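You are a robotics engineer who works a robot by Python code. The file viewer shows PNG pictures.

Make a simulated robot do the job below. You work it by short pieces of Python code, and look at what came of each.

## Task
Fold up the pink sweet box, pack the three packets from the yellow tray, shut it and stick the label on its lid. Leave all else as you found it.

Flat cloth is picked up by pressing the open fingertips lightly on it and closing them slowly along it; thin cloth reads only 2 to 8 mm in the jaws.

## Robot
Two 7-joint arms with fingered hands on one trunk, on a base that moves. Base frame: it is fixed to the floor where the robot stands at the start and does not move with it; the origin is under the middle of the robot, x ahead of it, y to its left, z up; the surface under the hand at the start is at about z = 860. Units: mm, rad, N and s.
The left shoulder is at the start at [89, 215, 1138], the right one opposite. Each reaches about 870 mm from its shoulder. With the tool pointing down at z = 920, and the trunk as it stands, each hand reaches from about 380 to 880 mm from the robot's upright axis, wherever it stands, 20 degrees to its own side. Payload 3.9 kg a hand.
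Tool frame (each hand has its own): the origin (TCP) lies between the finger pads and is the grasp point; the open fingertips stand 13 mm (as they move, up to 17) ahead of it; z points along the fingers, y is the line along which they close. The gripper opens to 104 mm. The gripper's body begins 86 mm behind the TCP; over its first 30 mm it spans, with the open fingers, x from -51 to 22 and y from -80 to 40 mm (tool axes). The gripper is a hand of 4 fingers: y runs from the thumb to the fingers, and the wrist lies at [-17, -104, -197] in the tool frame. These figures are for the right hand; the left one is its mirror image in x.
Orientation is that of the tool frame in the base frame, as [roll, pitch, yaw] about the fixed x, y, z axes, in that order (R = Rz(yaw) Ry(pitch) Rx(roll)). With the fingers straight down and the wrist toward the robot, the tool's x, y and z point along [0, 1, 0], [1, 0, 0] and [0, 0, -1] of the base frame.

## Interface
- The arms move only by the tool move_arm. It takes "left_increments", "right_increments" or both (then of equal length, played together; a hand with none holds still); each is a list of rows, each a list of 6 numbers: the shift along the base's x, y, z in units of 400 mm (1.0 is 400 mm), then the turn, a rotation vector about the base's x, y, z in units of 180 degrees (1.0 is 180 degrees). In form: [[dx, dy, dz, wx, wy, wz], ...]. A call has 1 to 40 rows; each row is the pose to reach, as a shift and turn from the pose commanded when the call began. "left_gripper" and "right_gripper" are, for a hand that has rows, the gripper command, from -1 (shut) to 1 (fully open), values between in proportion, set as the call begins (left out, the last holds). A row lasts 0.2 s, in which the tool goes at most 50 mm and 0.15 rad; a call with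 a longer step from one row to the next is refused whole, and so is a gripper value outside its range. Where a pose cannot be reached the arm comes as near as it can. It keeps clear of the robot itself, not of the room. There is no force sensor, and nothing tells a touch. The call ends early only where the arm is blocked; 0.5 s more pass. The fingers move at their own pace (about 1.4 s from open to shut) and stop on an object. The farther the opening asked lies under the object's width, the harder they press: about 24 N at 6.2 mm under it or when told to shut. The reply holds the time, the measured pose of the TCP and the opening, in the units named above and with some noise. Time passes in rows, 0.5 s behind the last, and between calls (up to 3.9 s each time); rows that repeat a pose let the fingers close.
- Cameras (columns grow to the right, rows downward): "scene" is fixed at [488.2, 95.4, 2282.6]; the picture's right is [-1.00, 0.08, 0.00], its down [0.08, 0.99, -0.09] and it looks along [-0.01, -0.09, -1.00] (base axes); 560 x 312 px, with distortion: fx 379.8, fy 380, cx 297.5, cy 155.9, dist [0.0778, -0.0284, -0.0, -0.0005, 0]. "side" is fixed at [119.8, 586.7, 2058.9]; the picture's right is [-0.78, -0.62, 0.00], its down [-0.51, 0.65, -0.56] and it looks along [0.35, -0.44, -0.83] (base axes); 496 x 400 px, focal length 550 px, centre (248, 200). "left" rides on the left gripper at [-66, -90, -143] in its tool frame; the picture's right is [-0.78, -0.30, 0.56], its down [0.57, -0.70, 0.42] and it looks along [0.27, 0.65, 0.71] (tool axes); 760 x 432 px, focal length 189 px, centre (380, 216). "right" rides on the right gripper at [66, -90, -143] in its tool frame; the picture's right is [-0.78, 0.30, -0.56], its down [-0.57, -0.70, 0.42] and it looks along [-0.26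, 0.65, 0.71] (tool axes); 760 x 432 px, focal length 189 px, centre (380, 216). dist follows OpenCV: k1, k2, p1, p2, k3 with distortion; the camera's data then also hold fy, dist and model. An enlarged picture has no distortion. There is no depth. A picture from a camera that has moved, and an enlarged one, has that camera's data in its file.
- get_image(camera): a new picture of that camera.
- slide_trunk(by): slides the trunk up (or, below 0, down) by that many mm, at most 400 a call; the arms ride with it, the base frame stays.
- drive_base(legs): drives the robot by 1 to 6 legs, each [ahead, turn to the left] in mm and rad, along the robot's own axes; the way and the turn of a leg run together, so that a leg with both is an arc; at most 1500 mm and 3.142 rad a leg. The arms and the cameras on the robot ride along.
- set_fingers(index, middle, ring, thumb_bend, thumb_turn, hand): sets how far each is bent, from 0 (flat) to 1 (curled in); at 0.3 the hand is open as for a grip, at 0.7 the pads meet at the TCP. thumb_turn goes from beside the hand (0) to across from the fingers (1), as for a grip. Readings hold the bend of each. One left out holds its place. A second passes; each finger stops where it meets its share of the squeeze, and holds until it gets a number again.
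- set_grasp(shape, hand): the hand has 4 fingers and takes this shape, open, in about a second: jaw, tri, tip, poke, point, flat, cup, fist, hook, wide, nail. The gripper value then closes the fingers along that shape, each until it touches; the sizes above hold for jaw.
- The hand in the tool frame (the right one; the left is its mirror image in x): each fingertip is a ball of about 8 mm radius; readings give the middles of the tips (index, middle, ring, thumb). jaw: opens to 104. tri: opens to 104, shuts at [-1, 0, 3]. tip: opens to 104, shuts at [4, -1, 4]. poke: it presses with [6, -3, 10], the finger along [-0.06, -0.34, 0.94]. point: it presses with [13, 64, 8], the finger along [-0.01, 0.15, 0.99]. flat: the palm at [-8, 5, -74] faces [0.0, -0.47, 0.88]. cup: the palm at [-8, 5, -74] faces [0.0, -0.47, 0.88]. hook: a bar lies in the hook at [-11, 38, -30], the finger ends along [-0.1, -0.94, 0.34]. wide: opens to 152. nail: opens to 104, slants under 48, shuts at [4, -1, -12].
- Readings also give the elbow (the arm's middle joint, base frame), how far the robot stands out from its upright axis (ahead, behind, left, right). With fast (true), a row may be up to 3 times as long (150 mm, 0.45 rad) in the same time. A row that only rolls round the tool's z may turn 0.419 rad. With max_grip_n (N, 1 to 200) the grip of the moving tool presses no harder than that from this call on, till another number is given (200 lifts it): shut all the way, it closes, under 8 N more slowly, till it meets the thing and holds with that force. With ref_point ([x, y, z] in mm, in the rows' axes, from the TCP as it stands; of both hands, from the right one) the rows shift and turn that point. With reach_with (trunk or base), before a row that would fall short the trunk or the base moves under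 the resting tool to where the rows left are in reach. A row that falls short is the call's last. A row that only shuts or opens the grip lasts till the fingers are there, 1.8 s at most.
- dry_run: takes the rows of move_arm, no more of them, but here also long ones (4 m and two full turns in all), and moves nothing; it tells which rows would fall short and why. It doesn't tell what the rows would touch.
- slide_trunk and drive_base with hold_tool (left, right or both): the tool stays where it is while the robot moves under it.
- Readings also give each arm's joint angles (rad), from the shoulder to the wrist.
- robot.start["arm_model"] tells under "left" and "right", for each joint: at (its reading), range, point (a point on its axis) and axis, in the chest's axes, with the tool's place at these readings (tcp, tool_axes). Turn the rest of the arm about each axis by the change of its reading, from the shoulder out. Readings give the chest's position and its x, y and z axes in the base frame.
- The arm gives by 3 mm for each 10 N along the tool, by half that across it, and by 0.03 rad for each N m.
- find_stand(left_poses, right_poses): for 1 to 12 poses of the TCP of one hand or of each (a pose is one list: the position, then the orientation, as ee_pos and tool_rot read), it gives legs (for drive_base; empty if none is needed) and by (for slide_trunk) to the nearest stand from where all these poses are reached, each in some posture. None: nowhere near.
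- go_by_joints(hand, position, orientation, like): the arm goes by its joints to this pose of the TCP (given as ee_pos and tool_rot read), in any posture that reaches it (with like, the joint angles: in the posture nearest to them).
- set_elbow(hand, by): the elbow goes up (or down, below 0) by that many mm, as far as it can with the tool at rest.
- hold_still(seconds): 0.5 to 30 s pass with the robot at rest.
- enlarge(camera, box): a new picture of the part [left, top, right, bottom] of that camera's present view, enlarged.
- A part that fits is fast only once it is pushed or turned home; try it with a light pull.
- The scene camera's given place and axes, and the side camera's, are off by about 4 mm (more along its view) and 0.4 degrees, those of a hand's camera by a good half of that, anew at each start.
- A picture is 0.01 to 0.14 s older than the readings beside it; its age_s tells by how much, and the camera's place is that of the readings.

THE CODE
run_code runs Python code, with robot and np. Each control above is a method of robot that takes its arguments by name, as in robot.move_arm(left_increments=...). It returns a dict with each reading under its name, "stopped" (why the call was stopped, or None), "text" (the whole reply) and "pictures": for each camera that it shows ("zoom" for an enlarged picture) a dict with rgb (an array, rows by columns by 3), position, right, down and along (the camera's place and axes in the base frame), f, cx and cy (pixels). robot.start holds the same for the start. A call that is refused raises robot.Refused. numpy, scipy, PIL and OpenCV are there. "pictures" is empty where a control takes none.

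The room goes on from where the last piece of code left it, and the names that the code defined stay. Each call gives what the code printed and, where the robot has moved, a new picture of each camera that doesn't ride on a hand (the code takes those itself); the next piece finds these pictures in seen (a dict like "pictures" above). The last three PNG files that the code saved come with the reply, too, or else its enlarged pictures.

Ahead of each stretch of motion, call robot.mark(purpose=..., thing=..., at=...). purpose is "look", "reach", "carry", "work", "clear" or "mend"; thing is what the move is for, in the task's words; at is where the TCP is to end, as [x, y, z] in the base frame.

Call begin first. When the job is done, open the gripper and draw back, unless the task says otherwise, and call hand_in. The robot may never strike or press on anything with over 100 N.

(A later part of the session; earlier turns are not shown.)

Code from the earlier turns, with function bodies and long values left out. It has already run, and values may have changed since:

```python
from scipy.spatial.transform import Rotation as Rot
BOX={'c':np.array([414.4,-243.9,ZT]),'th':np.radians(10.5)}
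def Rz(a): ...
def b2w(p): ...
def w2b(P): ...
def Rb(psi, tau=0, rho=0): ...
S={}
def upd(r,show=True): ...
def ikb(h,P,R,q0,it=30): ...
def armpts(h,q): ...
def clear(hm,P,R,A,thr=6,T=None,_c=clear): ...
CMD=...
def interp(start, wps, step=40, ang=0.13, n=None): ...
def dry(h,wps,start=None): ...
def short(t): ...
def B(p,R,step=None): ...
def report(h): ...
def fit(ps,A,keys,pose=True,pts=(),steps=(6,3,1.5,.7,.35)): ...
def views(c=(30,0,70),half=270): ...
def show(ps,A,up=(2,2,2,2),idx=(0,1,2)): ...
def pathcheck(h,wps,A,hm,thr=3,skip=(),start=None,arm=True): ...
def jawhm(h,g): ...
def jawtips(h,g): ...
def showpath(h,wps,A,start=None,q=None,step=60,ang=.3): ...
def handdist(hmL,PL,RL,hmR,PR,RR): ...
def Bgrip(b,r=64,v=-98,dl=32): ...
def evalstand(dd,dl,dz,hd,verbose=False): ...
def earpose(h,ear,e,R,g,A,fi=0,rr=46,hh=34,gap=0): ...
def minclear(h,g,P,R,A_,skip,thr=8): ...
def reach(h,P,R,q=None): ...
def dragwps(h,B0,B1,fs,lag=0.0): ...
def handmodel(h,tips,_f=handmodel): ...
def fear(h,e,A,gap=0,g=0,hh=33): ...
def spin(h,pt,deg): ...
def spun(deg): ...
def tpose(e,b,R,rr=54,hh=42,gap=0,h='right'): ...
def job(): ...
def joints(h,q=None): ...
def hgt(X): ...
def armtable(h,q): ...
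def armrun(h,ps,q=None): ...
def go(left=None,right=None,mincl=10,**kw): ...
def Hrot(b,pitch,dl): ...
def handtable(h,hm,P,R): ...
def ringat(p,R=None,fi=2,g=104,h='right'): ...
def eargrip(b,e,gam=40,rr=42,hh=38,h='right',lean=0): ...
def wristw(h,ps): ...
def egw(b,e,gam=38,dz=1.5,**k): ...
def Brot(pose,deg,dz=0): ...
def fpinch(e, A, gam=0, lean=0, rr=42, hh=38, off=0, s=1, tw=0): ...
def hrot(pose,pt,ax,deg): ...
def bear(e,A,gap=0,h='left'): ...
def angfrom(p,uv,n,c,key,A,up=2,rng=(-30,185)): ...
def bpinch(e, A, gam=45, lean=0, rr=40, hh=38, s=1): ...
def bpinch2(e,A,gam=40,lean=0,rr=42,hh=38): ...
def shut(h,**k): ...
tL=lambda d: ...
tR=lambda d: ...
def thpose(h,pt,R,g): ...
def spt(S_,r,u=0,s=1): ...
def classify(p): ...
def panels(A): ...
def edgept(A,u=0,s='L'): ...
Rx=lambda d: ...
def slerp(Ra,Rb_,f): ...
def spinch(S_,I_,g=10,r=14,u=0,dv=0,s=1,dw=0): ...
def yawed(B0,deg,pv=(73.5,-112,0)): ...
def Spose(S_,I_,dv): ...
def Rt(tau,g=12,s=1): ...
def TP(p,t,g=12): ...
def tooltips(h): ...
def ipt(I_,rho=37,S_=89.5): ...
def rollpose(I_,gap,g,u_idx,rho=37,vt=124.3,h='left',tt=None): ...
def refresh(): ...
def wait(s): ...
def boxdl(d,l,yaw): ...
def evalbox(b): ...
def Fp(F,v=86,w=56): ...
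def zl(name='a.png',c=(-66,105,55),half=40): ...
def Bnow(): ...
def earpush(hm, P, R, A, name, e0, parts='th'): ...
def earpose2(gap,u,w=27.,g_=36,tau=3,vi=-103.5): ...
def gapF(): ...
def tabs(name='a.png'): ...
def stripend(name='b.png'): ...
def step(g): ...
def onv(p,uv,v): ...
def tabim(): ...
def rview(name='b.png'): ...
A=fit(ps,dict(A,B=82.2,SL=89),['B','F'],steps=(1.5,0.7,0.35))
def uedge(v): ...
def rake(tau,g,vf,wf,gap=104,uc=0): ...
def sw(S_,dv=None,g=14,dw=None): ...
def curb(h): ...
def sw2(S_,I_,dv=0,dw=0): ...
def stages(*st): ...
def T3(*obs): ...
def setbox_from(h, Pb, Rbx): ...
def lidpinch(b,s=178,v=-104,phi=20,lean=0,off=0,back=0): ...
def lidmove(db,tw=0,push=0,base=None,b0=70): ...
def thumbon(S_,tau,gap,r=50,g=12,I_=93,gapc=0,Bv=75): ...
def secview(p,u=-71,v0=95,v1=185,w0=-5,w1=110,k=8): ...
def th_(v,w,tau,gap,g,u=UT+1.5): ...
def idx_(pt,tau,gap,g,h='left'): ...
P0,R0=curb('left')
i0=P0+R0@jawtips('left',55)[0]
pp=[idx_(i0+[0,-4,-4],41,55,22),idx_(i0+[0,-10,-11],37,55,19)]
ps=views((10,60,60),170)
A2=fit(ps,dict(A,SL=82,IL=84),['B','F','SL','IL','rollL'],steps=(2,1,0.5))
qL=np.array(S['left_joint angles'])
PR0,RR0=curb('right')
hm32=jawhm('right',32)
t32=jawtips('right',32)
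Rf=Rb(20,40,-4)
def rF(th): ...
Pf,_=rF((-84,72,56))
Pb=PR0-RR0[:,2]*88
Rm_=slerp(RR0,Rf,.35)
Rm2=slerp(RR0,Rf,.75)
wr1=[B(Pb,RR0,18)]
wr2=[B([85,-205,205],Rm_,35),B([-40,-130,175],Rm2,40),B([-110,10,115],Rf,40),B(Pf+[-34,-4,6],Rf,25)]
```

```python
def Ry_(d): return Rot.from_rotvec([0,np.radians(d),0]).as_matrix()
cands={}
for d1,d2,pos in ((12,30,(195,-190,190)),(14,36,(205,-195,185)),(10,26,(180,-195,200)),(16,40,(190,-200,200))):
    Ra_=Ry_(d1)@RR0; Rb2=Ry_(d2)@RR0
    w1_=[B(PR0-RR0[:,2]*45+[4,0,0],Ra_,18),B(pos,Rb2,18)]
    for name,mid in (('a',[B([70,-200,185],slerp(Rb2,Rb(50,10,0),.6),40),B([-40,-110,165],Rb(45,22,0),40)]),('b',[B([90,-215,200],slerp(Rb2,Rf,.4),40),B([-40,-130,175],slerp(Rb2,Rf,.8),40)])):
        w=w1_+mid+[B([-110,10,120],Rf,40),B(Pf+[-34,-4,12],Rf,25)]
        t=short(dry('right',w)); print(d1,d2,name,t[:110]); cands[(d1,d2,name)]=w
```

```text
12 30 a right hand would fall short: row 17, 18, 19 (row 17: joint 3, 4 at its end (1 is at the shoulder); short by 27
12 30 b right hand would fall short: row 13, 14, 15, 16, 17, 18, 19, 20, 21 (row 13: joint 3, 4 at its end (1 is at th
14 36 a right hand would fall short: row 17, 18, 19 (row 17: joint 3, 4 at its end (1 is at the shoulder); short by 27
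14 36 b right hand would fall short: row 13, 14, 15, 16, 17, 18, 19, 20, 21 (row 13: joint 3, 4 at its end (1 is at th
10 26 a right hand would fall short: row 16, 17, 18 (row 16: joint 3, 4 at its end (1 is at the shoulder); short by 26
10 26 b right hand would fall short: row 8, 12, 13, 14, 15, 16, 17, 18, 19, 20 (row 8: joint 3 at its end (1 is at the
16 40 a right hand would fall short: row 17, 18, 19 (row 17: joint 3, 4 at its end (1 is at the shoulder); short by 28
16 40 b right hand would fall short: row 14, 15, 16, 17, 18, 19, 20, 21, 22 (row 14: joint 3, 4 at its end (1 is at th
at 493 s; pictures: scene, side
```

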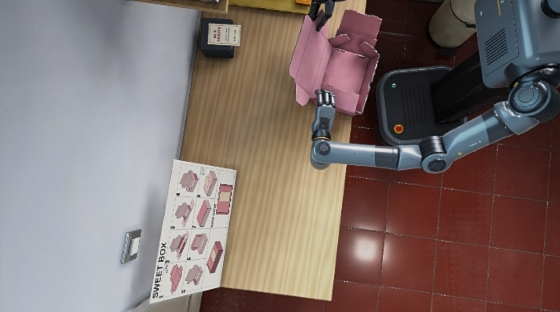

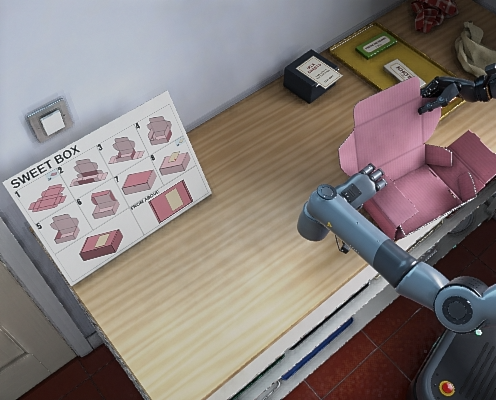

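```python
w1_=cands[(14,36,'a')][:2]
pathcheck('right',w1_,A,jawhm('right',64),thr=6)
robot.mark(purpose='clear',thing='lid of the pink sweet box',at=[float(x) for x in w1_[-1][0]])
go(right=[B(PR0-RR0[:,2]*4,RR0,2)]+w1_,rg=64)
print(S['right_elbow'])
r=robot.set_elbow(hand='right',by=-300); upd(r,False); print(S['right_elbow'],r['stopped']); report('right'); report('left')
ps=views((10,20,60),220)
A2=fit(ps,dict(A,rollL=0),['B','F','SR'],steps=(2,1,0.5))
show(ps,A2,idx=(0,2,3))
```

```text
right clear: {} | every row is in reach
right arm over table 220 margin 0.0
t 496.1 rows 10
right tcp [ 202.  -195.8  184.3] err [-3.  -0.8 -0.7] [0.2 0.3 0.1] gap 62.8 tips [[234.0, -193.2, 159.1], [219.2, -203.2, 146.9], [205.6, -216.7, 137.2], [173.4, -187.9, 212.5]] q [ 1.83  1.36 -2.18  1.65  2.64 -0.52  1.14]
[21.9, -746.4, 1390.4]
[-34.7, -757.4, 1131.8] None
right tcp [ 203.5 -196.   185.2] err [-1.5 -1.   0.2] [ 0.2  0.3 -0.1] gap 62.8 tips [[235.5, -193.5, 160.0], [220.7, -203.5, 147.8], [207.0, -216.9, 138.1], [175.0, -187.9, 213.4]] q [ 0.41  0.98 -0.22  1.73  1.4  -1.24  1.64]
left tcp [ 48.1 117.3  73.7] err [-1.2 -0.7  5.6] [-0.9  0.1 -0.1] gap 54.8 tips [[39.9, 85.5, 89.7], [60.1, 90.1, 95.0], [78.8, 95.6, 104.1], [49.5, 144.7, 48.9]] q [ 0.73  0.52 -0.38  0.98  2.05 -1.5  -1.82]
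{'B': 66.5, 'lid': 1.0, 'wL': 14.9, 'wR': 2.0, 'tuck': 0, 'SL': 83, 'SR': 31.5, 'F': 72.0, 'eFL': 100, 'eFR': 64.5, 'eBR': 64.5, 'eBL': 100, 'IL': 81, 'roll': 0, 'pitch': 0.0, 'IR': 3.5, 'rollL': 0} shift [-2.3  0.1  0. ] dth 0.68 edge u -49.4
at 499 s; pictures: scene, side, a.png, b.png, c.png
```

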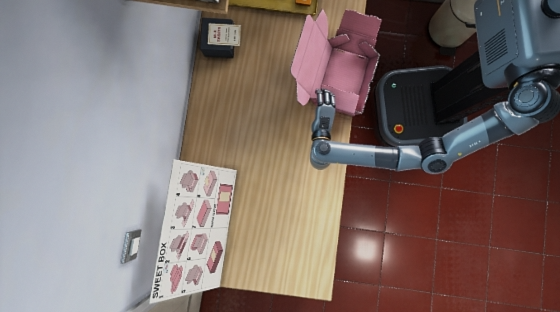

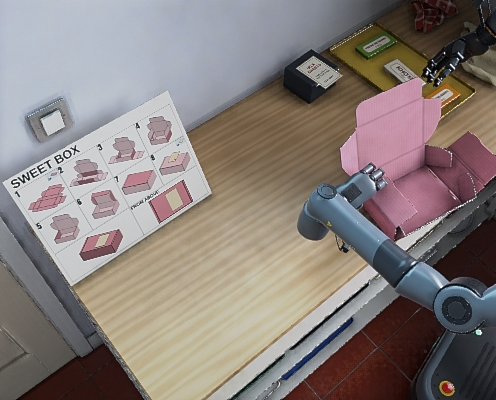

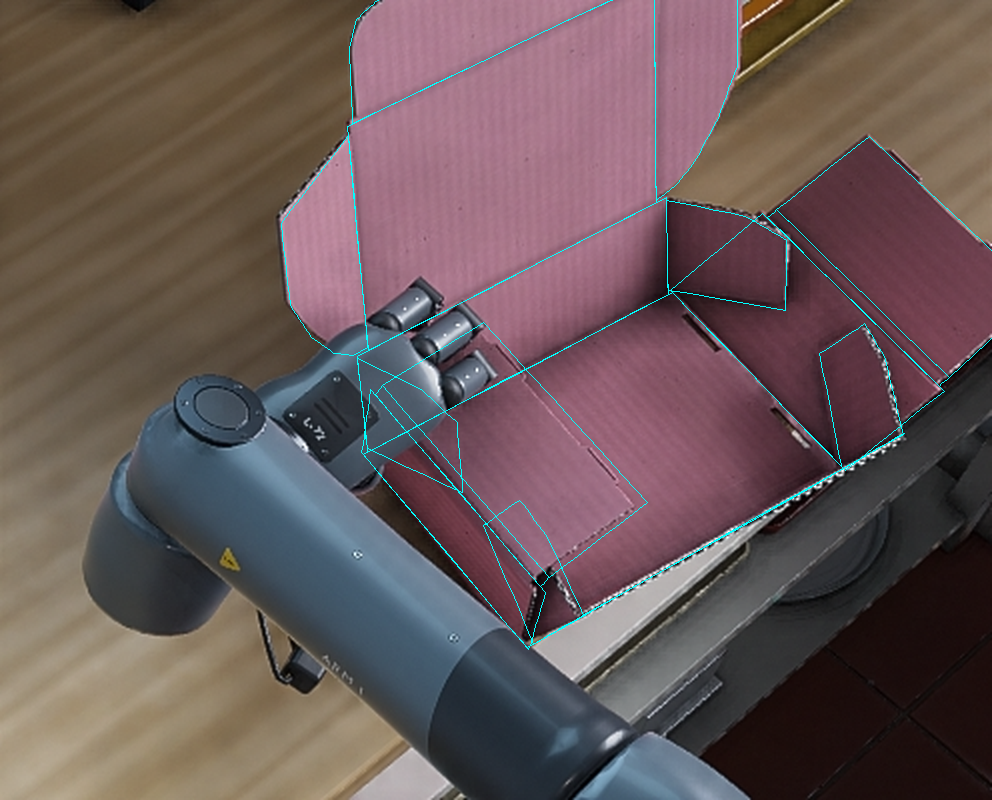

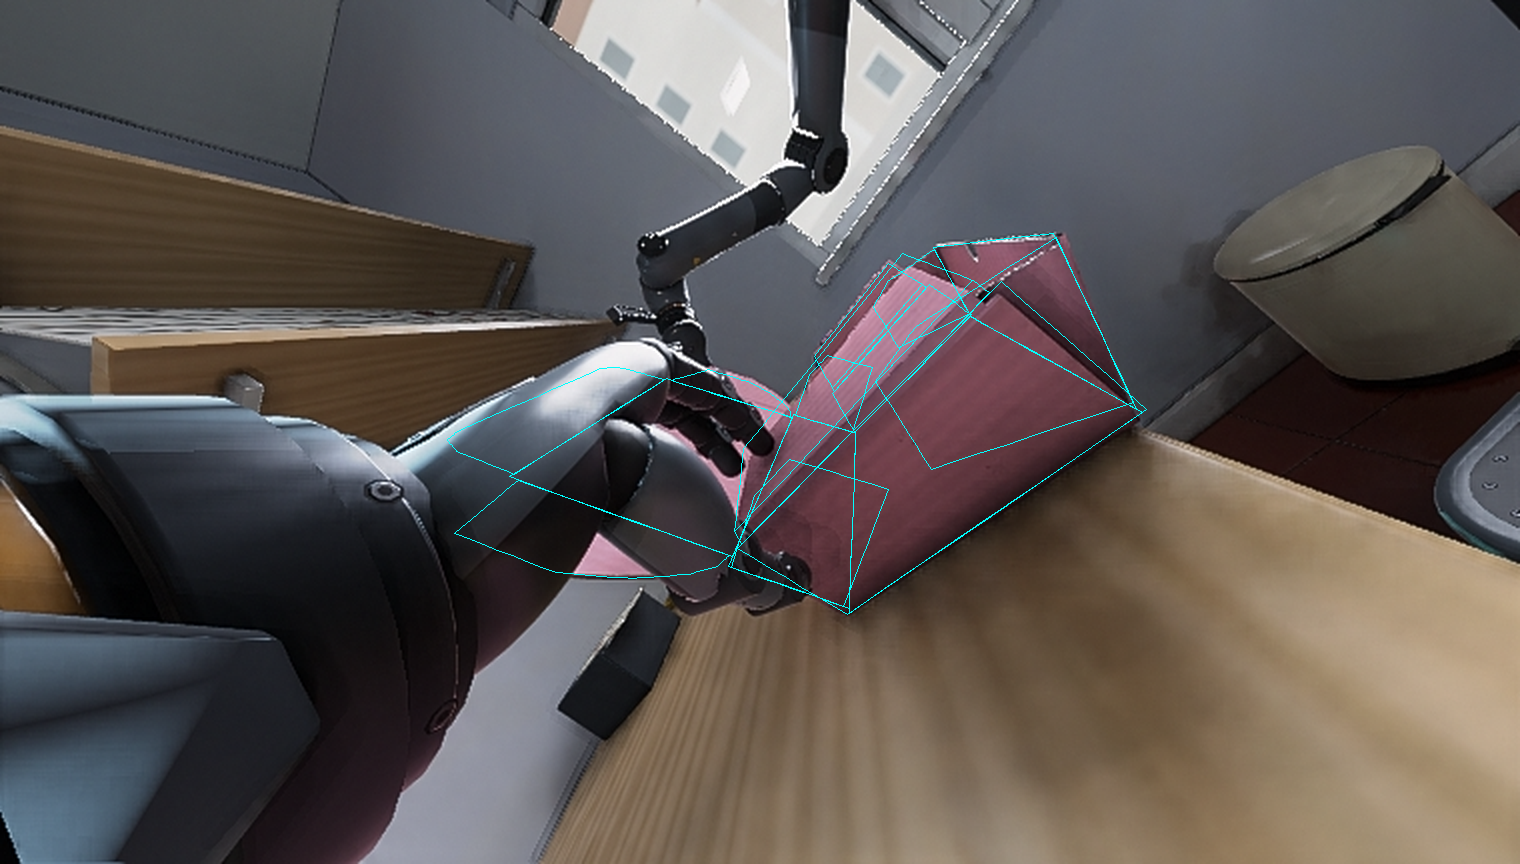

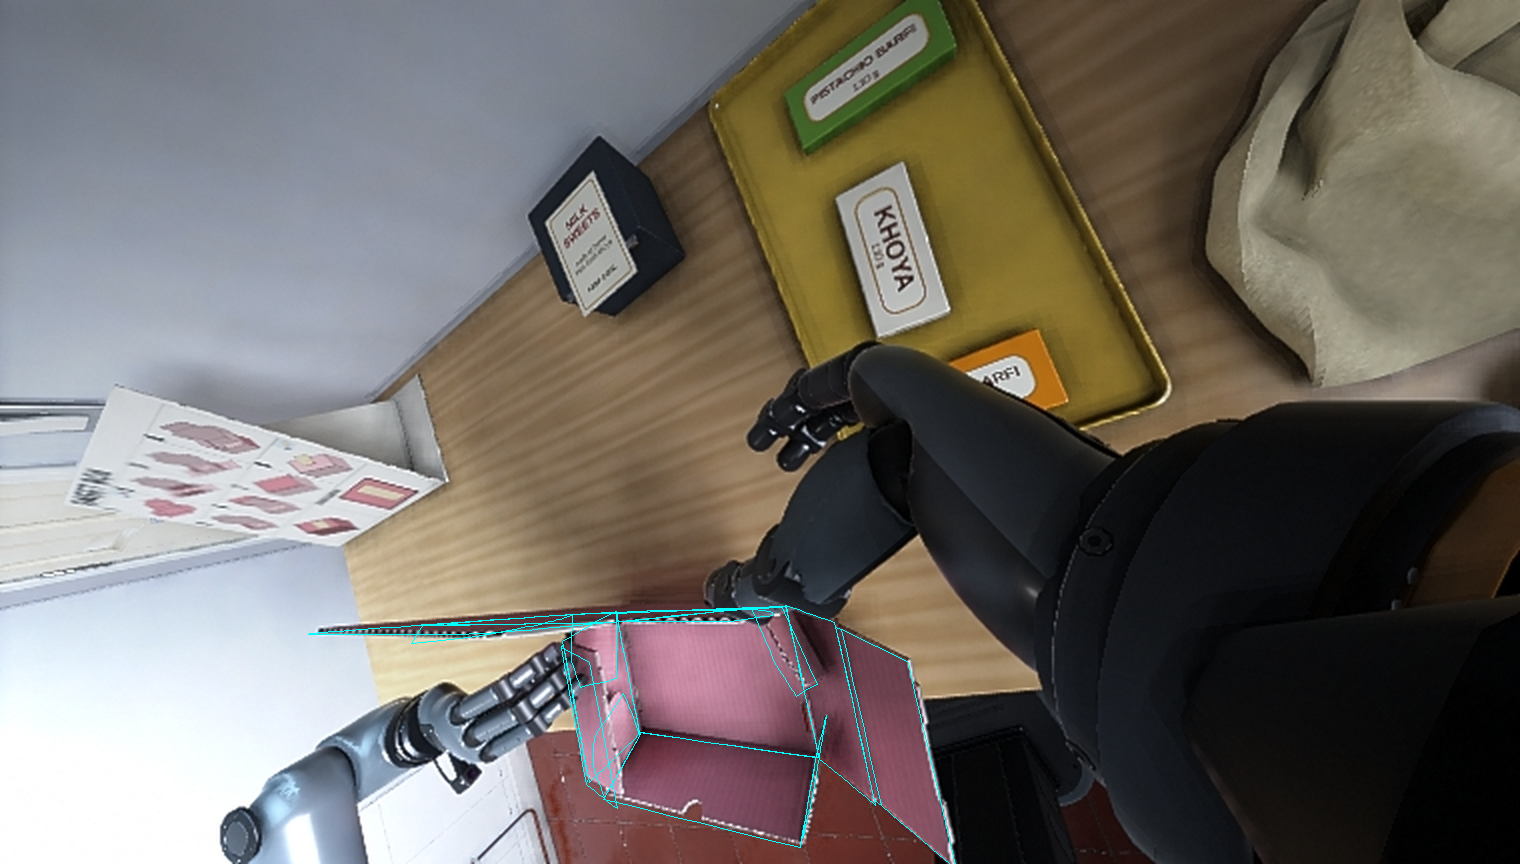

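```python
A.update(B=66.5,F=71,SL=80,IL=82,SR=32,rollL=0)
PR0,RR0=curb('right')
Pf,_=rF((-84,72,62))
wr2=[B([95,-215,195],slerp(RR0,Rf,.4),40),B([-35,-110,165],slerp(RR0,Rf,.8),40),B([-115,20,115],Rf,40),B(Pf+[-36,-4,6],Rf,25)]
pathcheck('right',wr2,A,jawhm('right',50),thr=10)
q=showpath('right',wr2,A,step=80,ang=.5)
print((Pf+t32@Rf.T).round(1),clear(hm32,Pf,Rf,dict(A,F=90),10))
print([handdist(jawhm('left',55),*curb('left'),hm32,w2b(P),Rz(-BOX['th'])@R)[0] for P,R in interp(CMD['right'],wr2,80,.5)])
def armdist(qL,qR):
    a=armpts('left',qL); b=armpts('right',qR); return round(float(np.linalg.norm(a[:,None]-b[None],axis=2).min()-80))
print(armdist(np.array(S['left_joint angles']),q))
```

```text
right clear: {'middle3-IL': (6.0, 1.0), 'ring3-IL': (6.2, 1.0)} | every row is in reach
[ 168. -203.  188.] 0 0.53 [ 0.29  1.09 -0.24  1.98  1.23 -1.16  1.66] 210.0
[ 132. -209.  192.] 0 0.31 [ 0.15  1.18 -0.22  2.2   1.01 -1.1   1.69] 228.0
[  95. -215.  195.] 0 0.13 [ 0.    1.23 -0.21  2.39  0.74 -1.09  1.71] 227.0
[  69. -194.  189.] 0 0.04 [ 0.02  1.15 -0.34  2.47  0.47 -1.17  1.72] 205.0
[  43. -173.  183.] 0 0.0 [-0.    0.91 -0.45  2.51  0.15 -1.32  1.56] 190.0
[  17. -152.  177.] 0 0.01 [-0.06  0.65 -0.58  2.5  -0.18 -1.37  1.34] 178.0
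[  -9. -131.  171.] 0 0.04 [-0.12  0.52 -0.72  2.47 -0.48 -1.34  1.23] 179.0
[ -35. -110.  165.] 0 0.1 [-0.18  0.43 -0.85  2.41 -0.74 -1.27  1.16] 191.0
[-51. -84. 155.] 0 0.19 [-0.19  0.34 -0.93  2.32 -0.9  -1.23  1.14] 189.0
[-67. -58. 145.] 0 0.29 [-0.19  0.29 -1.    2.23 -1.03 -1.21  1.16] 187.0
[-83. -32. 135.] 0 0.39 [-0.17  0.24 -1.06  2.12 -1.14 -1.21  1.19] 190.0
[-99.  -6. 125.] 0 0.5 [-0.14  0.19 -1.12  2.01 -1.23 -1.21  1.22] 195.0
[-115.   20.  115.] 0 0.54 [-0.11  0.14 -1.17  1.89 -1.31 -1.23  1.25] 203.0
[-111.   38.  105.] 0 0.49 [-0.07  0.09 -1.16  1.81 -1.31 -1.23  1.28] 196.0
[-108.   57.   96.] 0 0.46 [-0.02  0.05 -1.16  1.73 -1.29 -1.24  1.31] 189.0
[-104.   75.   86.] 0 0.42 [ 0.03  0.02 -1.17  1.64 -1.27 -1.25  1.35] 183.0
[[-51.6  95.2  91.3]
 [-45.1  76.9  92.6]
 [-40.1  56.9  96.9]
 [-84.   72.   62. ]] {'th3-F': 1.4, 'index3-IL': -1.5, 'middle2-IL': 9.9, 'middle3-IL': -6.0, 'ring3-IL': -3.9}
[296, 295, 298, 274, 253, 229, 208, 190, 169, 151, 136, 127, 126, 115, 106, 97]
147
at 499 s; pictures: scene, side
```

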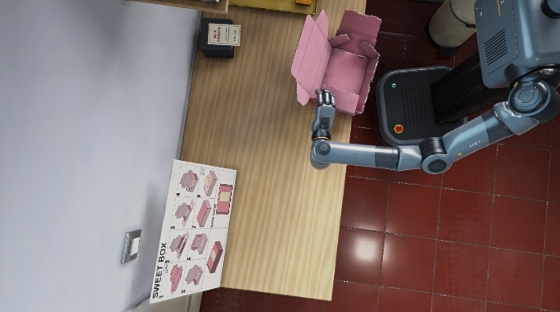

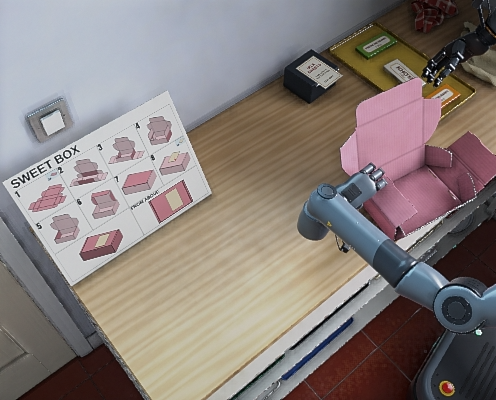

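```python
Rf=Rb(20,48,-4); GR=38; t38=jawtips('right',GR); hm38=jawhm('right',GR)
def rF(th,R=None,t=None): 
    R=Rf if R is None else R; t=t38 if t is None else t
    return np.array(th,float)-R@t[3],R
Pf,_=rF((-84,78,58))
print((Pf+t38@Rf.T).round(1),clear(hm38,Pf,Rf,dict(A,F=90),10))
wr2=[B([120,-200,195],slerp(RR0,Rf,.3),40),B([50,-110,170],slerp(RR0,Rf,.65),40),B([-50,-20,140],slerp(RR0,Rf,.9),40),B(Pf+[-42,-22,25],Rf,40),B(Pf+[-32,0,0],Rf,20)]
pathcheck('right',wr2,A,jawhm('right',50),thr=10)
robot.mark(purpose='reach',thing='front wall of the pink sweet box',at=[float(x) for x in b2w(Pf)])
go(right=wr2,rg=GR)
ps=views((-20,60,60),150)
A2=fit(ps,dict(A),['B','F'],steps=(1,0.5))
show(ps,A2,idx=(0,2,3))
```

```text
[[-52.4 101.9  96.7]
 [-45.8  83.4  97.9]
 [-41.   63.  101.9]
 [-84.   78.   58. ]] {'th3-F': 1.4, 'index3-IL': 5.6, 'middle3-IL': 1.0, 'ring3-IL': -1.5}
right clear: {'index3-wR': (9.3, 0.32), 'middle3-IL': (6.6, 1.0), 'ring3-IL': (3.0, 1.0)} | every row is in reach
right arm over table 281 margin 0.13
t 504.0 rows 20
right tcp [-103.    84.1   80.4] err [-2.  -1.   0.1] [ 0.4  0.  -0. ] gap 38.1 tips [[-87.0, 100.8, 97.5], [-80.6, 82.3, 98.7], [-75.2, 61.7, 101.3], [-117.8, 77.2, 58.4]] q [ 0.53  0.18 -1.54  1.58 -0.95 -1.63  1.69]
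{'B': 67.0, 'lid': 1.0, 'wL': 14.9, 'wR': 2.0, 'tuck': 0, 'SL': 80, 'SR': 32, 'F': 69.5, 'eFL': 100, 'eFR': 64.5, 'eBR': 64.5, 'eBL': 100, 'IL': 82, 'roll': 0, 'pitch': 0.0, 'IR': 3.5, 'rollL': 0} shift [2.1 0.6 0. ] dth -0.5 edge u -51.6
at 504 s; pictures: scene, side, a.png, b.png, c.png
```

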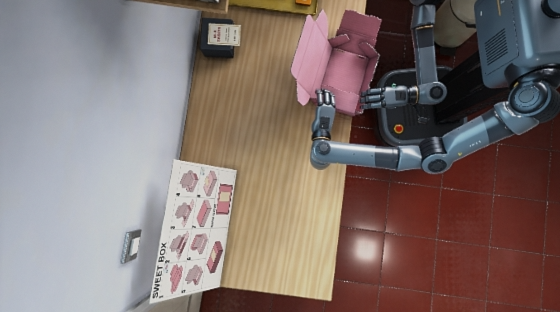

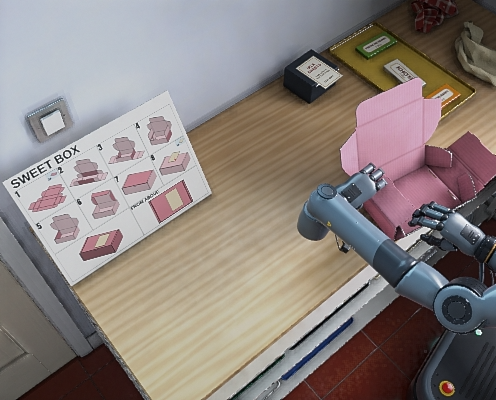

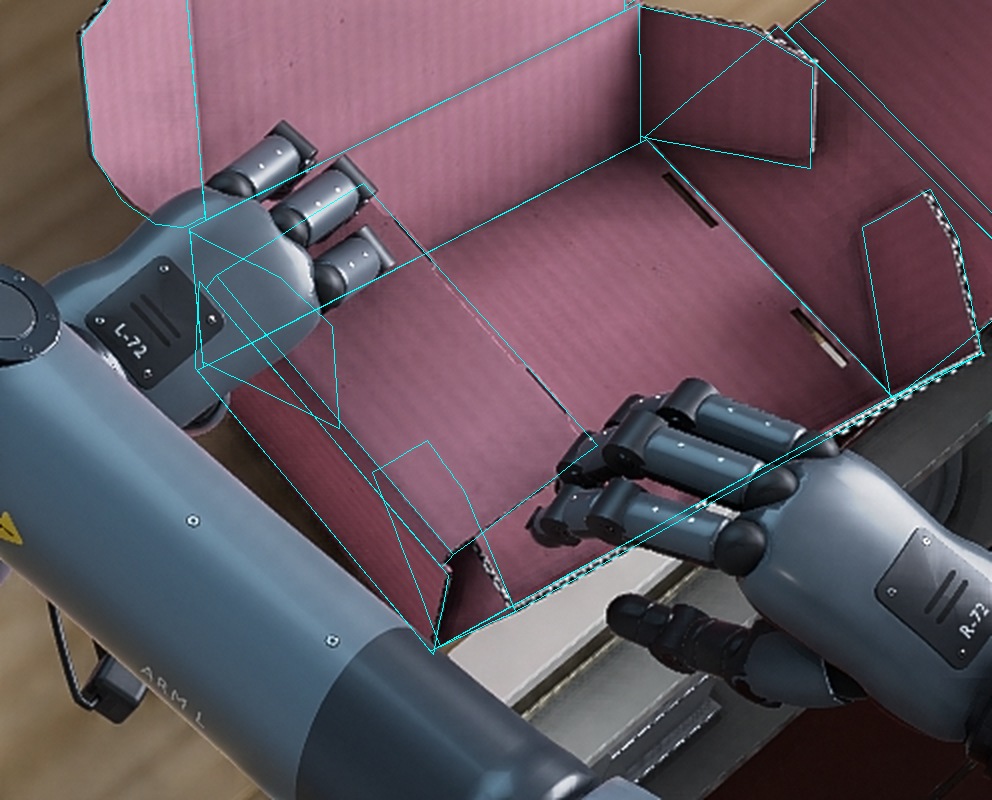

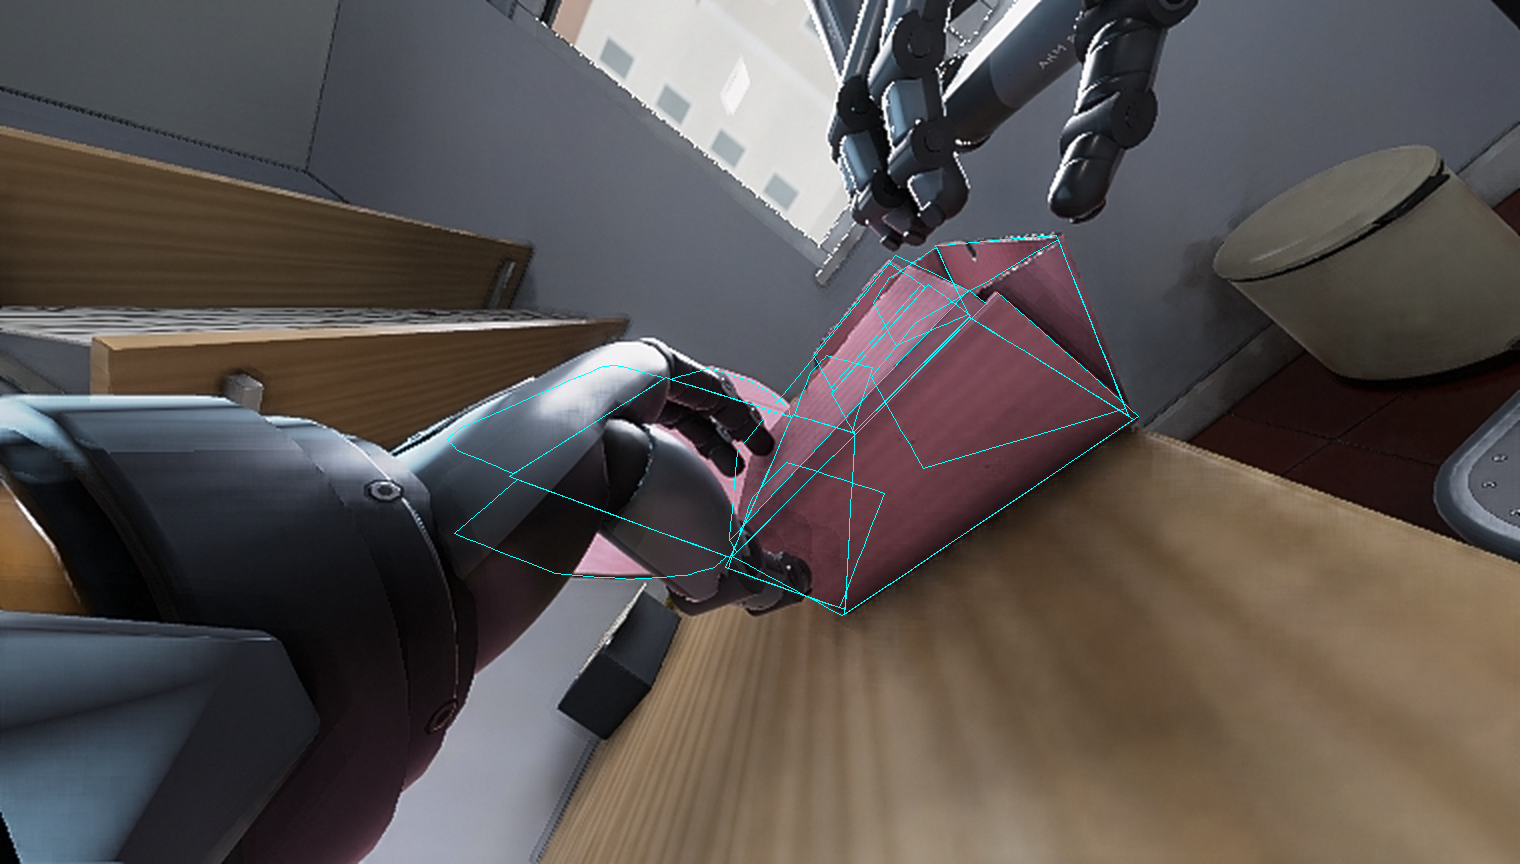

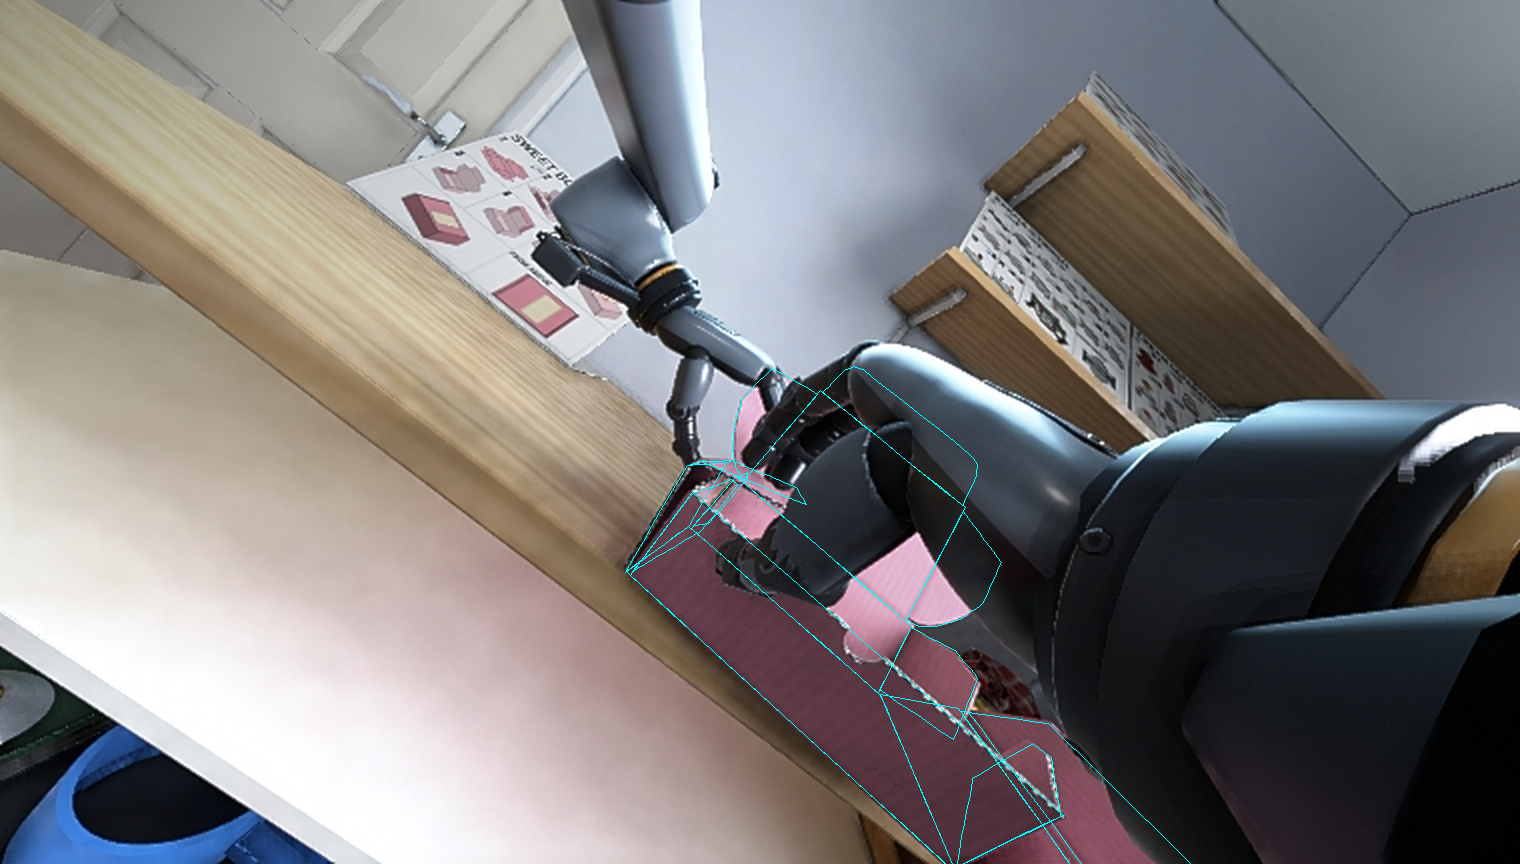

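```python
A.update(B=67,F=69.5)
Rf=Rb(20,53,-7)
pp=[rF((-106,78,55)),rF((-95,78,58)),rF((-84.5,78,59))]
print([clear(hm38,*p,A,10) for p in pp])
robot.mark(purpose='work',thing='front wall of the pink sweet box: push it upright',at=[float(x) for x in b2w(pp[-1][0])])
go(right=[B(*p,6) for p in pp]); report('left')
ps=views((-20,20,60),200)
A2=fit(ps,dict(A,F=85,SR=25),['B','F','SR','eFR','SL','IL'],steps=(2,1,0.5))
show(ps,A2,idx=(0,2,3))
```

```text
[{'th3-F': 2.4, 'index3-IL': 8.0, 'middle3-IL': 2.3, 'ring3-IL': 0.2}, {'th2-F': 8.0, 'th3-F': -8.9, 'index3-IL': 8.3, 'middle3-IL': 4.7, 'ring3-IL': 3.0}, {'th2-F': -2.5, 'th3-F': -8.0, 'index3-IL': 9.2, 'middle3-IL': 5.6, 'ring3-IL': 4.0}]
right arm over table 516 margin 0.45
t 505.6 rows 6
right tcp [-73.8  84.7  82.6] err [-2.  -0.9  0.1] [0.1 0.6 0.2] gap 38.8 tips [[-59.7, 102.1, 100.7], [-53.1, 83.7, 102.9], [-47.7, 63.2, 106.6], [-86.4, 76.9, 58.9]] q [ 0.58  0.2  -1.53  1.51 -0.98 -1.59  1.7 ]
left tcp [ 48.3 116.6  73.4] err [-1.6 -0.6  5.3] [-0.8  0.   0. ] gap 55.0 tips [[40.0, 84.7, 89.3], [60.2, 89.3, 94.8], [78.9, 94.8, 103.8], [49.8, 144.0, 48.7]] q [ 0.73  0.52 -0.38  0.98  2.04 -1.5  -1.82]
{'B': 67.0, 'lid': 1.0, 'wL': 14.9, 'wR': 2.0, 'tuck': 0, 'SL': 81.0, 'SR': 33.0, 'F': 88.5, 'eFL': 100, 'eFR': 80.5, 'eBR': 64.5, 'eBL': 100, 'IL': 37.0, 'roll': 0, 'pitch': 0.0, 'IR': 3.5, 'rollL': 0} shift [-0.3 -0.6  0. ] dth 0.0 edge u -51.2
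at 506 s; pictures: scene, side, a.png, b.png, c.png
```

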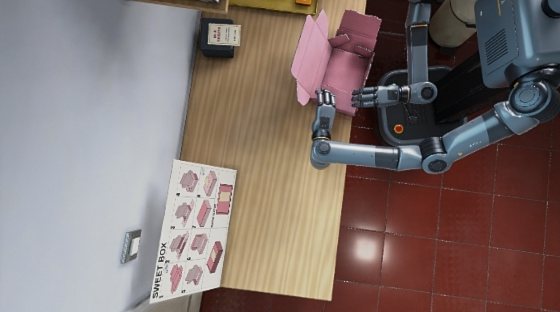

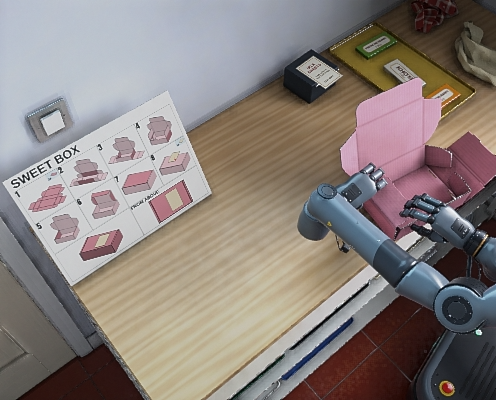

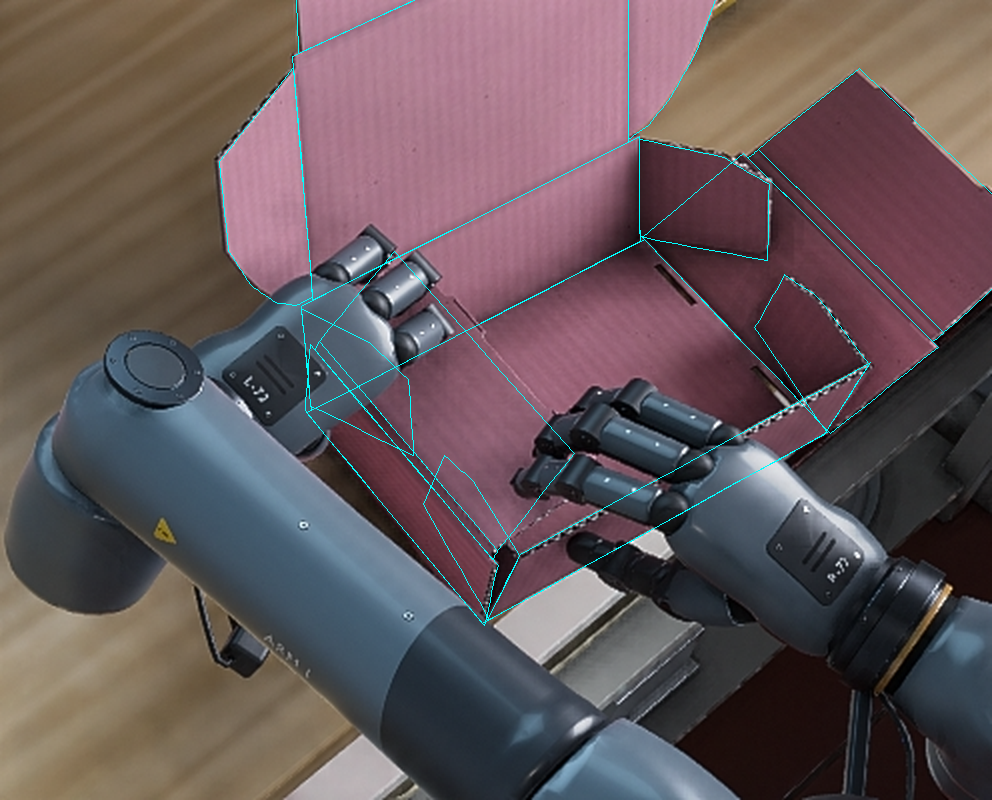

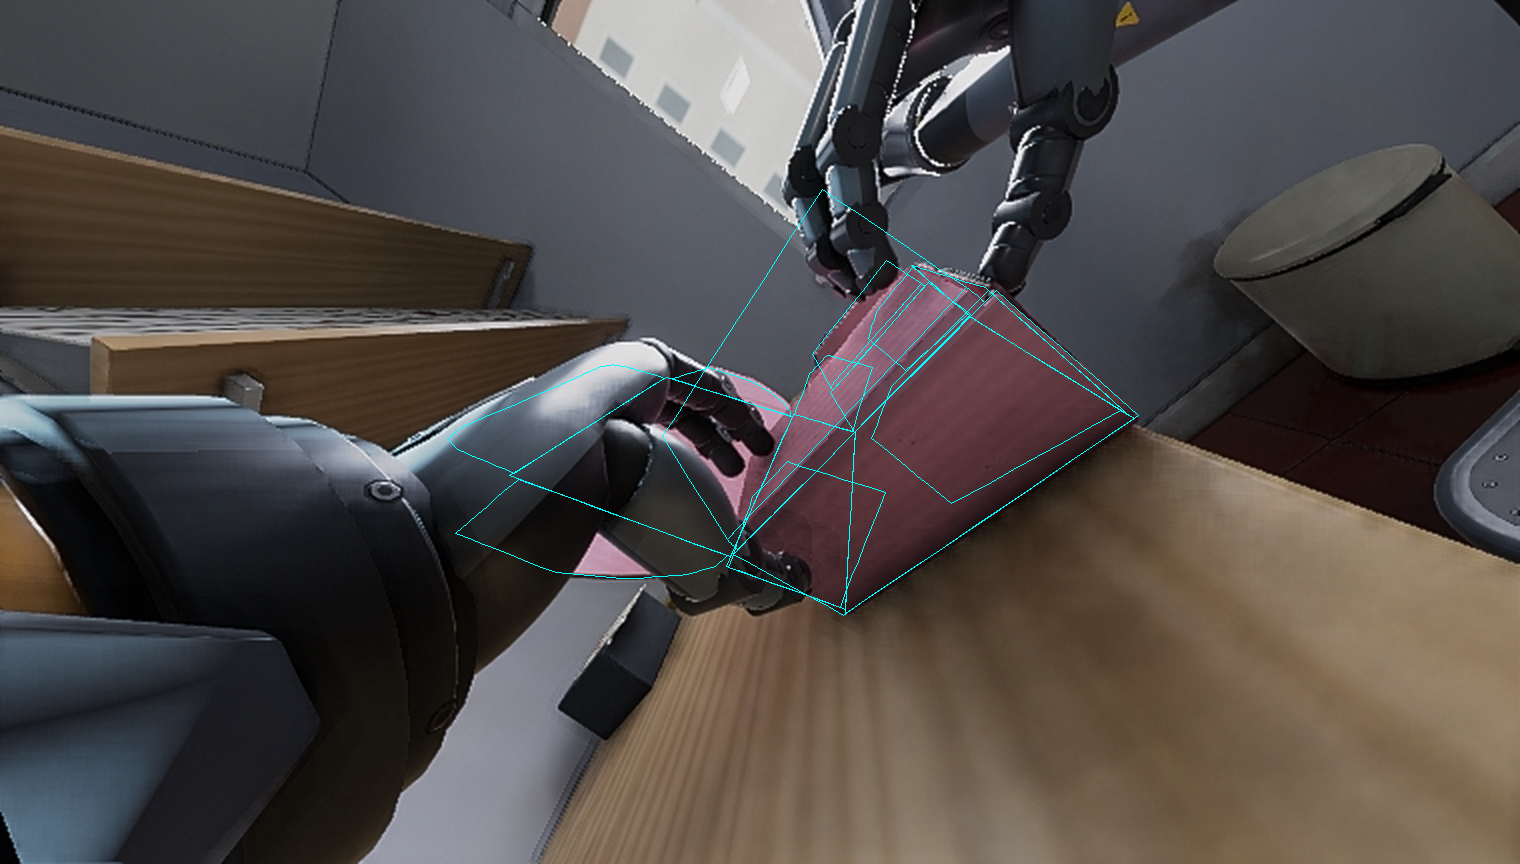

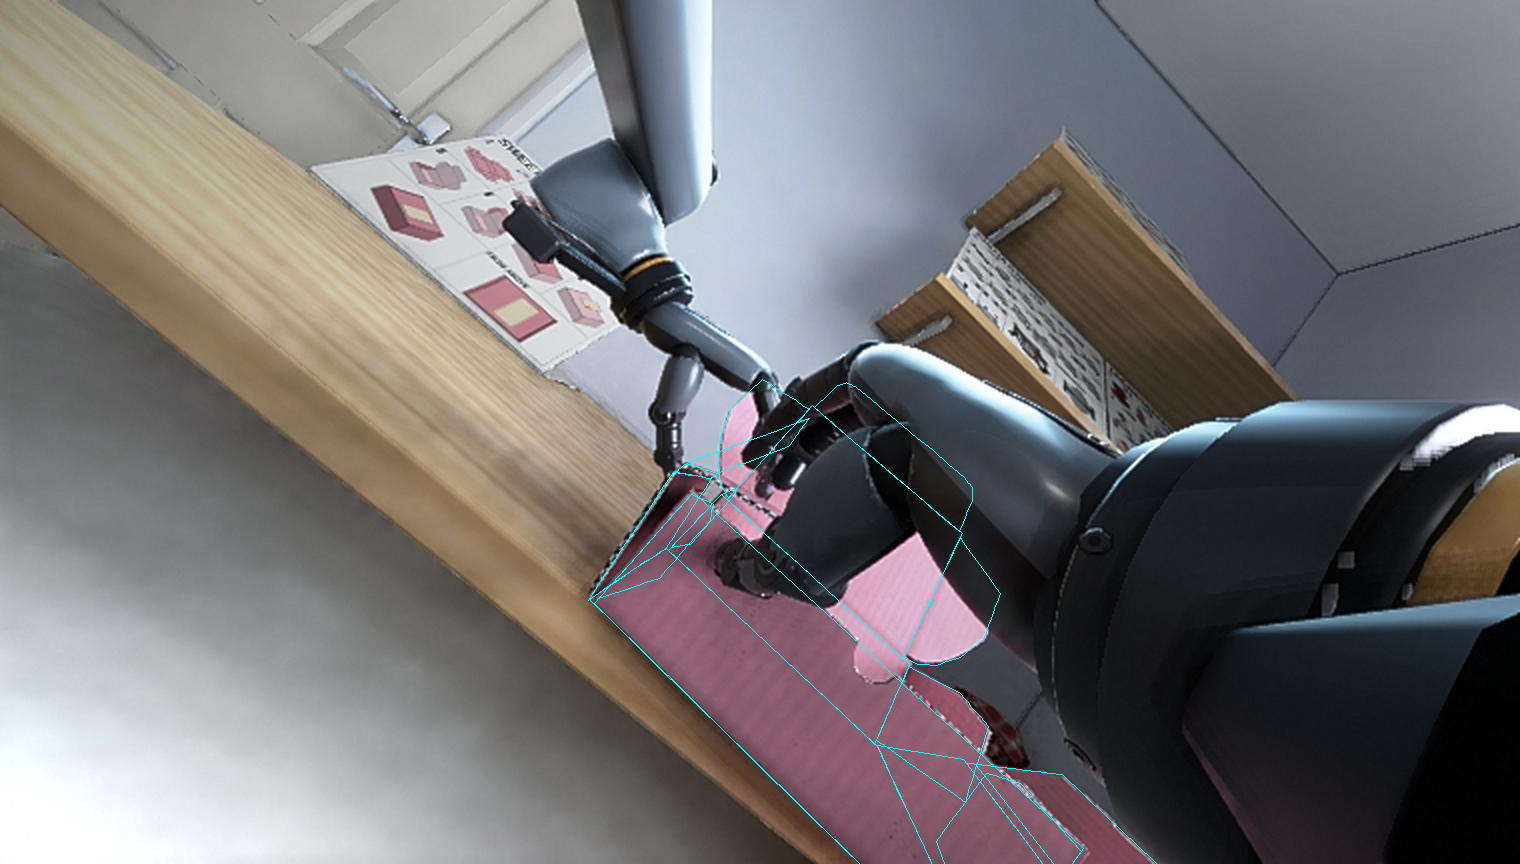

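```python
A.update(F=88,eFR=80,eFL=88,SL=80,IL=82,SR=33)
Rf=Rb(20,42,-7); Pf2=rF((-84.5,78,55))
print((Pf2[0]+t38@Rf.T).round(1),clear(hm38,*Pf2,A,8))
go(right=[B(*Pf2,3)],ang=0.05); report('left')
P0,R0=curb('left'); phiL=35; leanL=-8
Pg,Rg=lidpinch(67,s=168,v=108,phi=phiL,lean=leanL); Pq,Rq=lidpinch(67,s=168,v=108,phi=phiL,lean=leanL,back=88)
wl=[B(P0+[0,4,14],R0,7),B([35,150,135],slerp(R0,Rq,.15),25),B([70,200,185],slerp(R0,Rq,.6),30),B(Pq+[-8,8,4],Rq,30),B(Pq,Rq,20)]
pathcheck('left',wl,A,jawhm('left',55),thr=10)
q=showpath('left',wl+[B(Pg,Rg)],A)
print(short(dry('left',wl+[B(Pg,Rg)]+[B(*lidpinch(b,s=168,v=108,phi=phiL,lean=leanL)) for b in (78,90)])))
print(clear(jawhm('left',40),Pg,Rg,A,6))
```

```text
[[-49.7 104.7  88.9]
 [-43.2  86.2  91.1]
 [-38.2  66.1  96.4]
 [-84.5  78.   55. ]] {'th3-F': 0.0, 'index3-IL': -0.9, 'middle3-IL': -4.5, 'ring3-IL': -5.7}
right arm over table 531 margin 0.48
t 507.0 rows 4
right tcp [-68.8  85.2  74.6] err [-1.1 -1.6 -0.7] [ 0.   0.1 -0.2] gap 38.4 tips [[-51.4, 103.1, 88.8], [-45.0, 84.6, 91.2], [-39.6, 64.3, 95.2], [-85.5, 76.3, 54.0]] q [ 0.56  0.19 -1.46  1.58 -0.82 -1.57  1.59]
left tcp [ 48.6 117.4  73.3] err [-1.6 -0.4  5.2] [-0.8  0.   0. ] gap 55.3 tips [[40.4, 85.6, 89.2], [60.6, 90.1, 94.6], [79.2, 95.6, 103.7], [50.1, 144.8, 48.5]] q [ 0.73  0.52 -0.38  0.98  2.04 -1.5  -1.82]
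left clear: {'index2-IL': (8.5, 0.0), 'index3-IL': (-7.5, 0.0), 'middle3-IL': (-1.3, 0.0)} | every row is in reach
[ 50. 119.  73.] 0 0.49 [ 0.72  0.49 -0.34  0.98  1.99 -1.52 -1.81] 155.0
[ 50. 121.  77.] 0 0.48 [ 0.72  0.49 -0.31  1.    1.96 -1.53 -1.79] 157.0
[ 50. 122.  82.] 0 0.47 [ 0.71  0.49 -0.3   1.01  1.96 -1.54 -1.78] 159.0
[ 45. 131. 100.] 0 0.5 [ 0.68  0.52 -0.27  1.1   1.96 -1.51 -1.63] 175.0
[ 40. 141. 117.] 0 0.52 [ 0.65  0.56 -0.25  1.17  1.96 -1.49 -1.49] 191.0
[ 35. 150. 135.] 0 0.54 [ 0.63  0.59 -0.22  1.24  1.96 -1.47 -1.35] 207.0
[ 47. 167. 152.] 0 0.61 [ 0.65  0.61 -0.21  1.24  1.92 -1.4  -1.04] 220.0
[ 58. 183. 168.] 0 0.67 [ 0.69  0.64 -0.22  1.24  1.86 -1.34 -0.71] 233.0
[ 70. 200. 185.] 0 0.7 [ 0.74  0.68 -0.26  1.22  1.79 -1.31 -0.39] 246.0
[ 97. 196. 192.] 0 0.73 [ 0.83  0.66 -0.33  1.15  1.72 -1.27 -0.1 ] 233.0
[124. 192. 199.] 0 0.74 [ 0.94  0.62 -0.41  1.04  1.65 -1.27  0.17] 221.0
[151. 188. 206.] 0 0.71 [ 1.09  0.56 -0.48  0.85  1.6  -1.3   0.39] 214.0
[159. 180. 202.] 0 0.72 [ 1.11  0.53 -0.49  0.8   1.6  -1.28  0.38] 204.0
[149. 144. 179.] 0 0.8 [ 0.98  0.55 -0.52  1.03  1.56 -1.21  0.5 ] 167.0
[139. 108. 156.] 0 0.87 [ 0.89  0.55 -0.56  1.19  1.51 -1.14  0.59] 133.0
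every row is in reach
{}
at 507 s; pictures: scene, side
```

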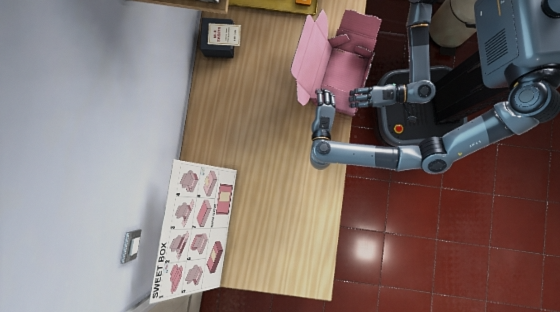

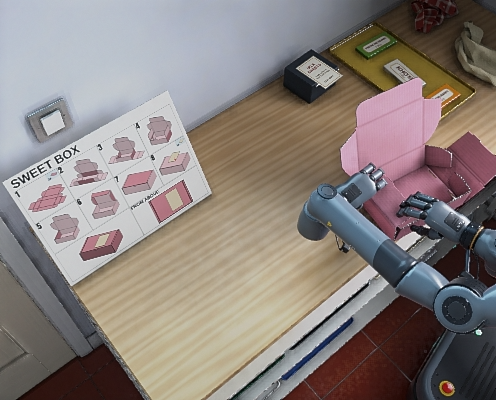

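```python
Rf=Rb(20,39,-7); Pf3=rF((-84.5,78,51.5)); print((Pf3[0]+t38@Rf.T).round(1))
robot.mark(purpose='reach',thing='lid of the pink sweet box, to pull the back wall upright',at=[float(x) for x in b2w(Pg)])
L_,R_=stages((None,[B(*Pf3,3)]),(wl,None))
go(left=L_,right=R_,ang=0.14)
ps=views((20,60,80),200)
A2=fit(ps,dict(A),['B','F','wL','lid'],steps=(2,1,0.5))
show(ps,A2,idx=(0,2,3))
```

```text
[[-48.  105.   83.1]
 [-41.4  86.6  85.4]
 [-36.3  66.5  90.8]
 [-84.5  78.   51.5]]
left arm over table 82 margin 0.47
right arm over table 557 margin 0.45
t 513.0 rows 24
left tcp [158.7 181.2 202.5] err [-0.2  1.1  0.4] [ 0.  -0.4  0.1] gap 54.2 tips [[193.3, 176.6, 196.7], [187.4, 188.7, 181.0], [182.1, 204.2, 167.0], [123.6, 174.7, 211.8]] q [ 1.17  0.62 -0.73  0.8   1.83 -1.19  0.36]
right tcp [-67.5  85.8  72.3] err [-0.8 -1.2  1.4] [-0.  -0.3 -0.4] gap 38.5 tips [[-49.1, 103.5, 83.7], [-41.9, 85.5, 88.4], [-39.4, 65.1, 90.4], [-84.8, 77.2, 53.9]] q [ 0.55  0.18 -1.44  1.59 -0.78 -1.57  1.56]
{'B': 67.0, 'lid': 1.5, 'wL': 10.9, 'wR': 2.0, 'tuck': 0, 'SL': 80, 'SR': 33, 'F': 89.0, 'eFL': 88, 'eFR': 80, 'eBR': 64.5, 'eBL': 100, 'IL': 82, 'roll': 0, 'pitch': 0.0, 'IR': 3.5, 'rollL': 0} shift [ 0.2 -1.2  0. ] dth 0.05 edge u -51.2
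at 513 s; pictures: scene, side, a.png, b.png, c.png
```

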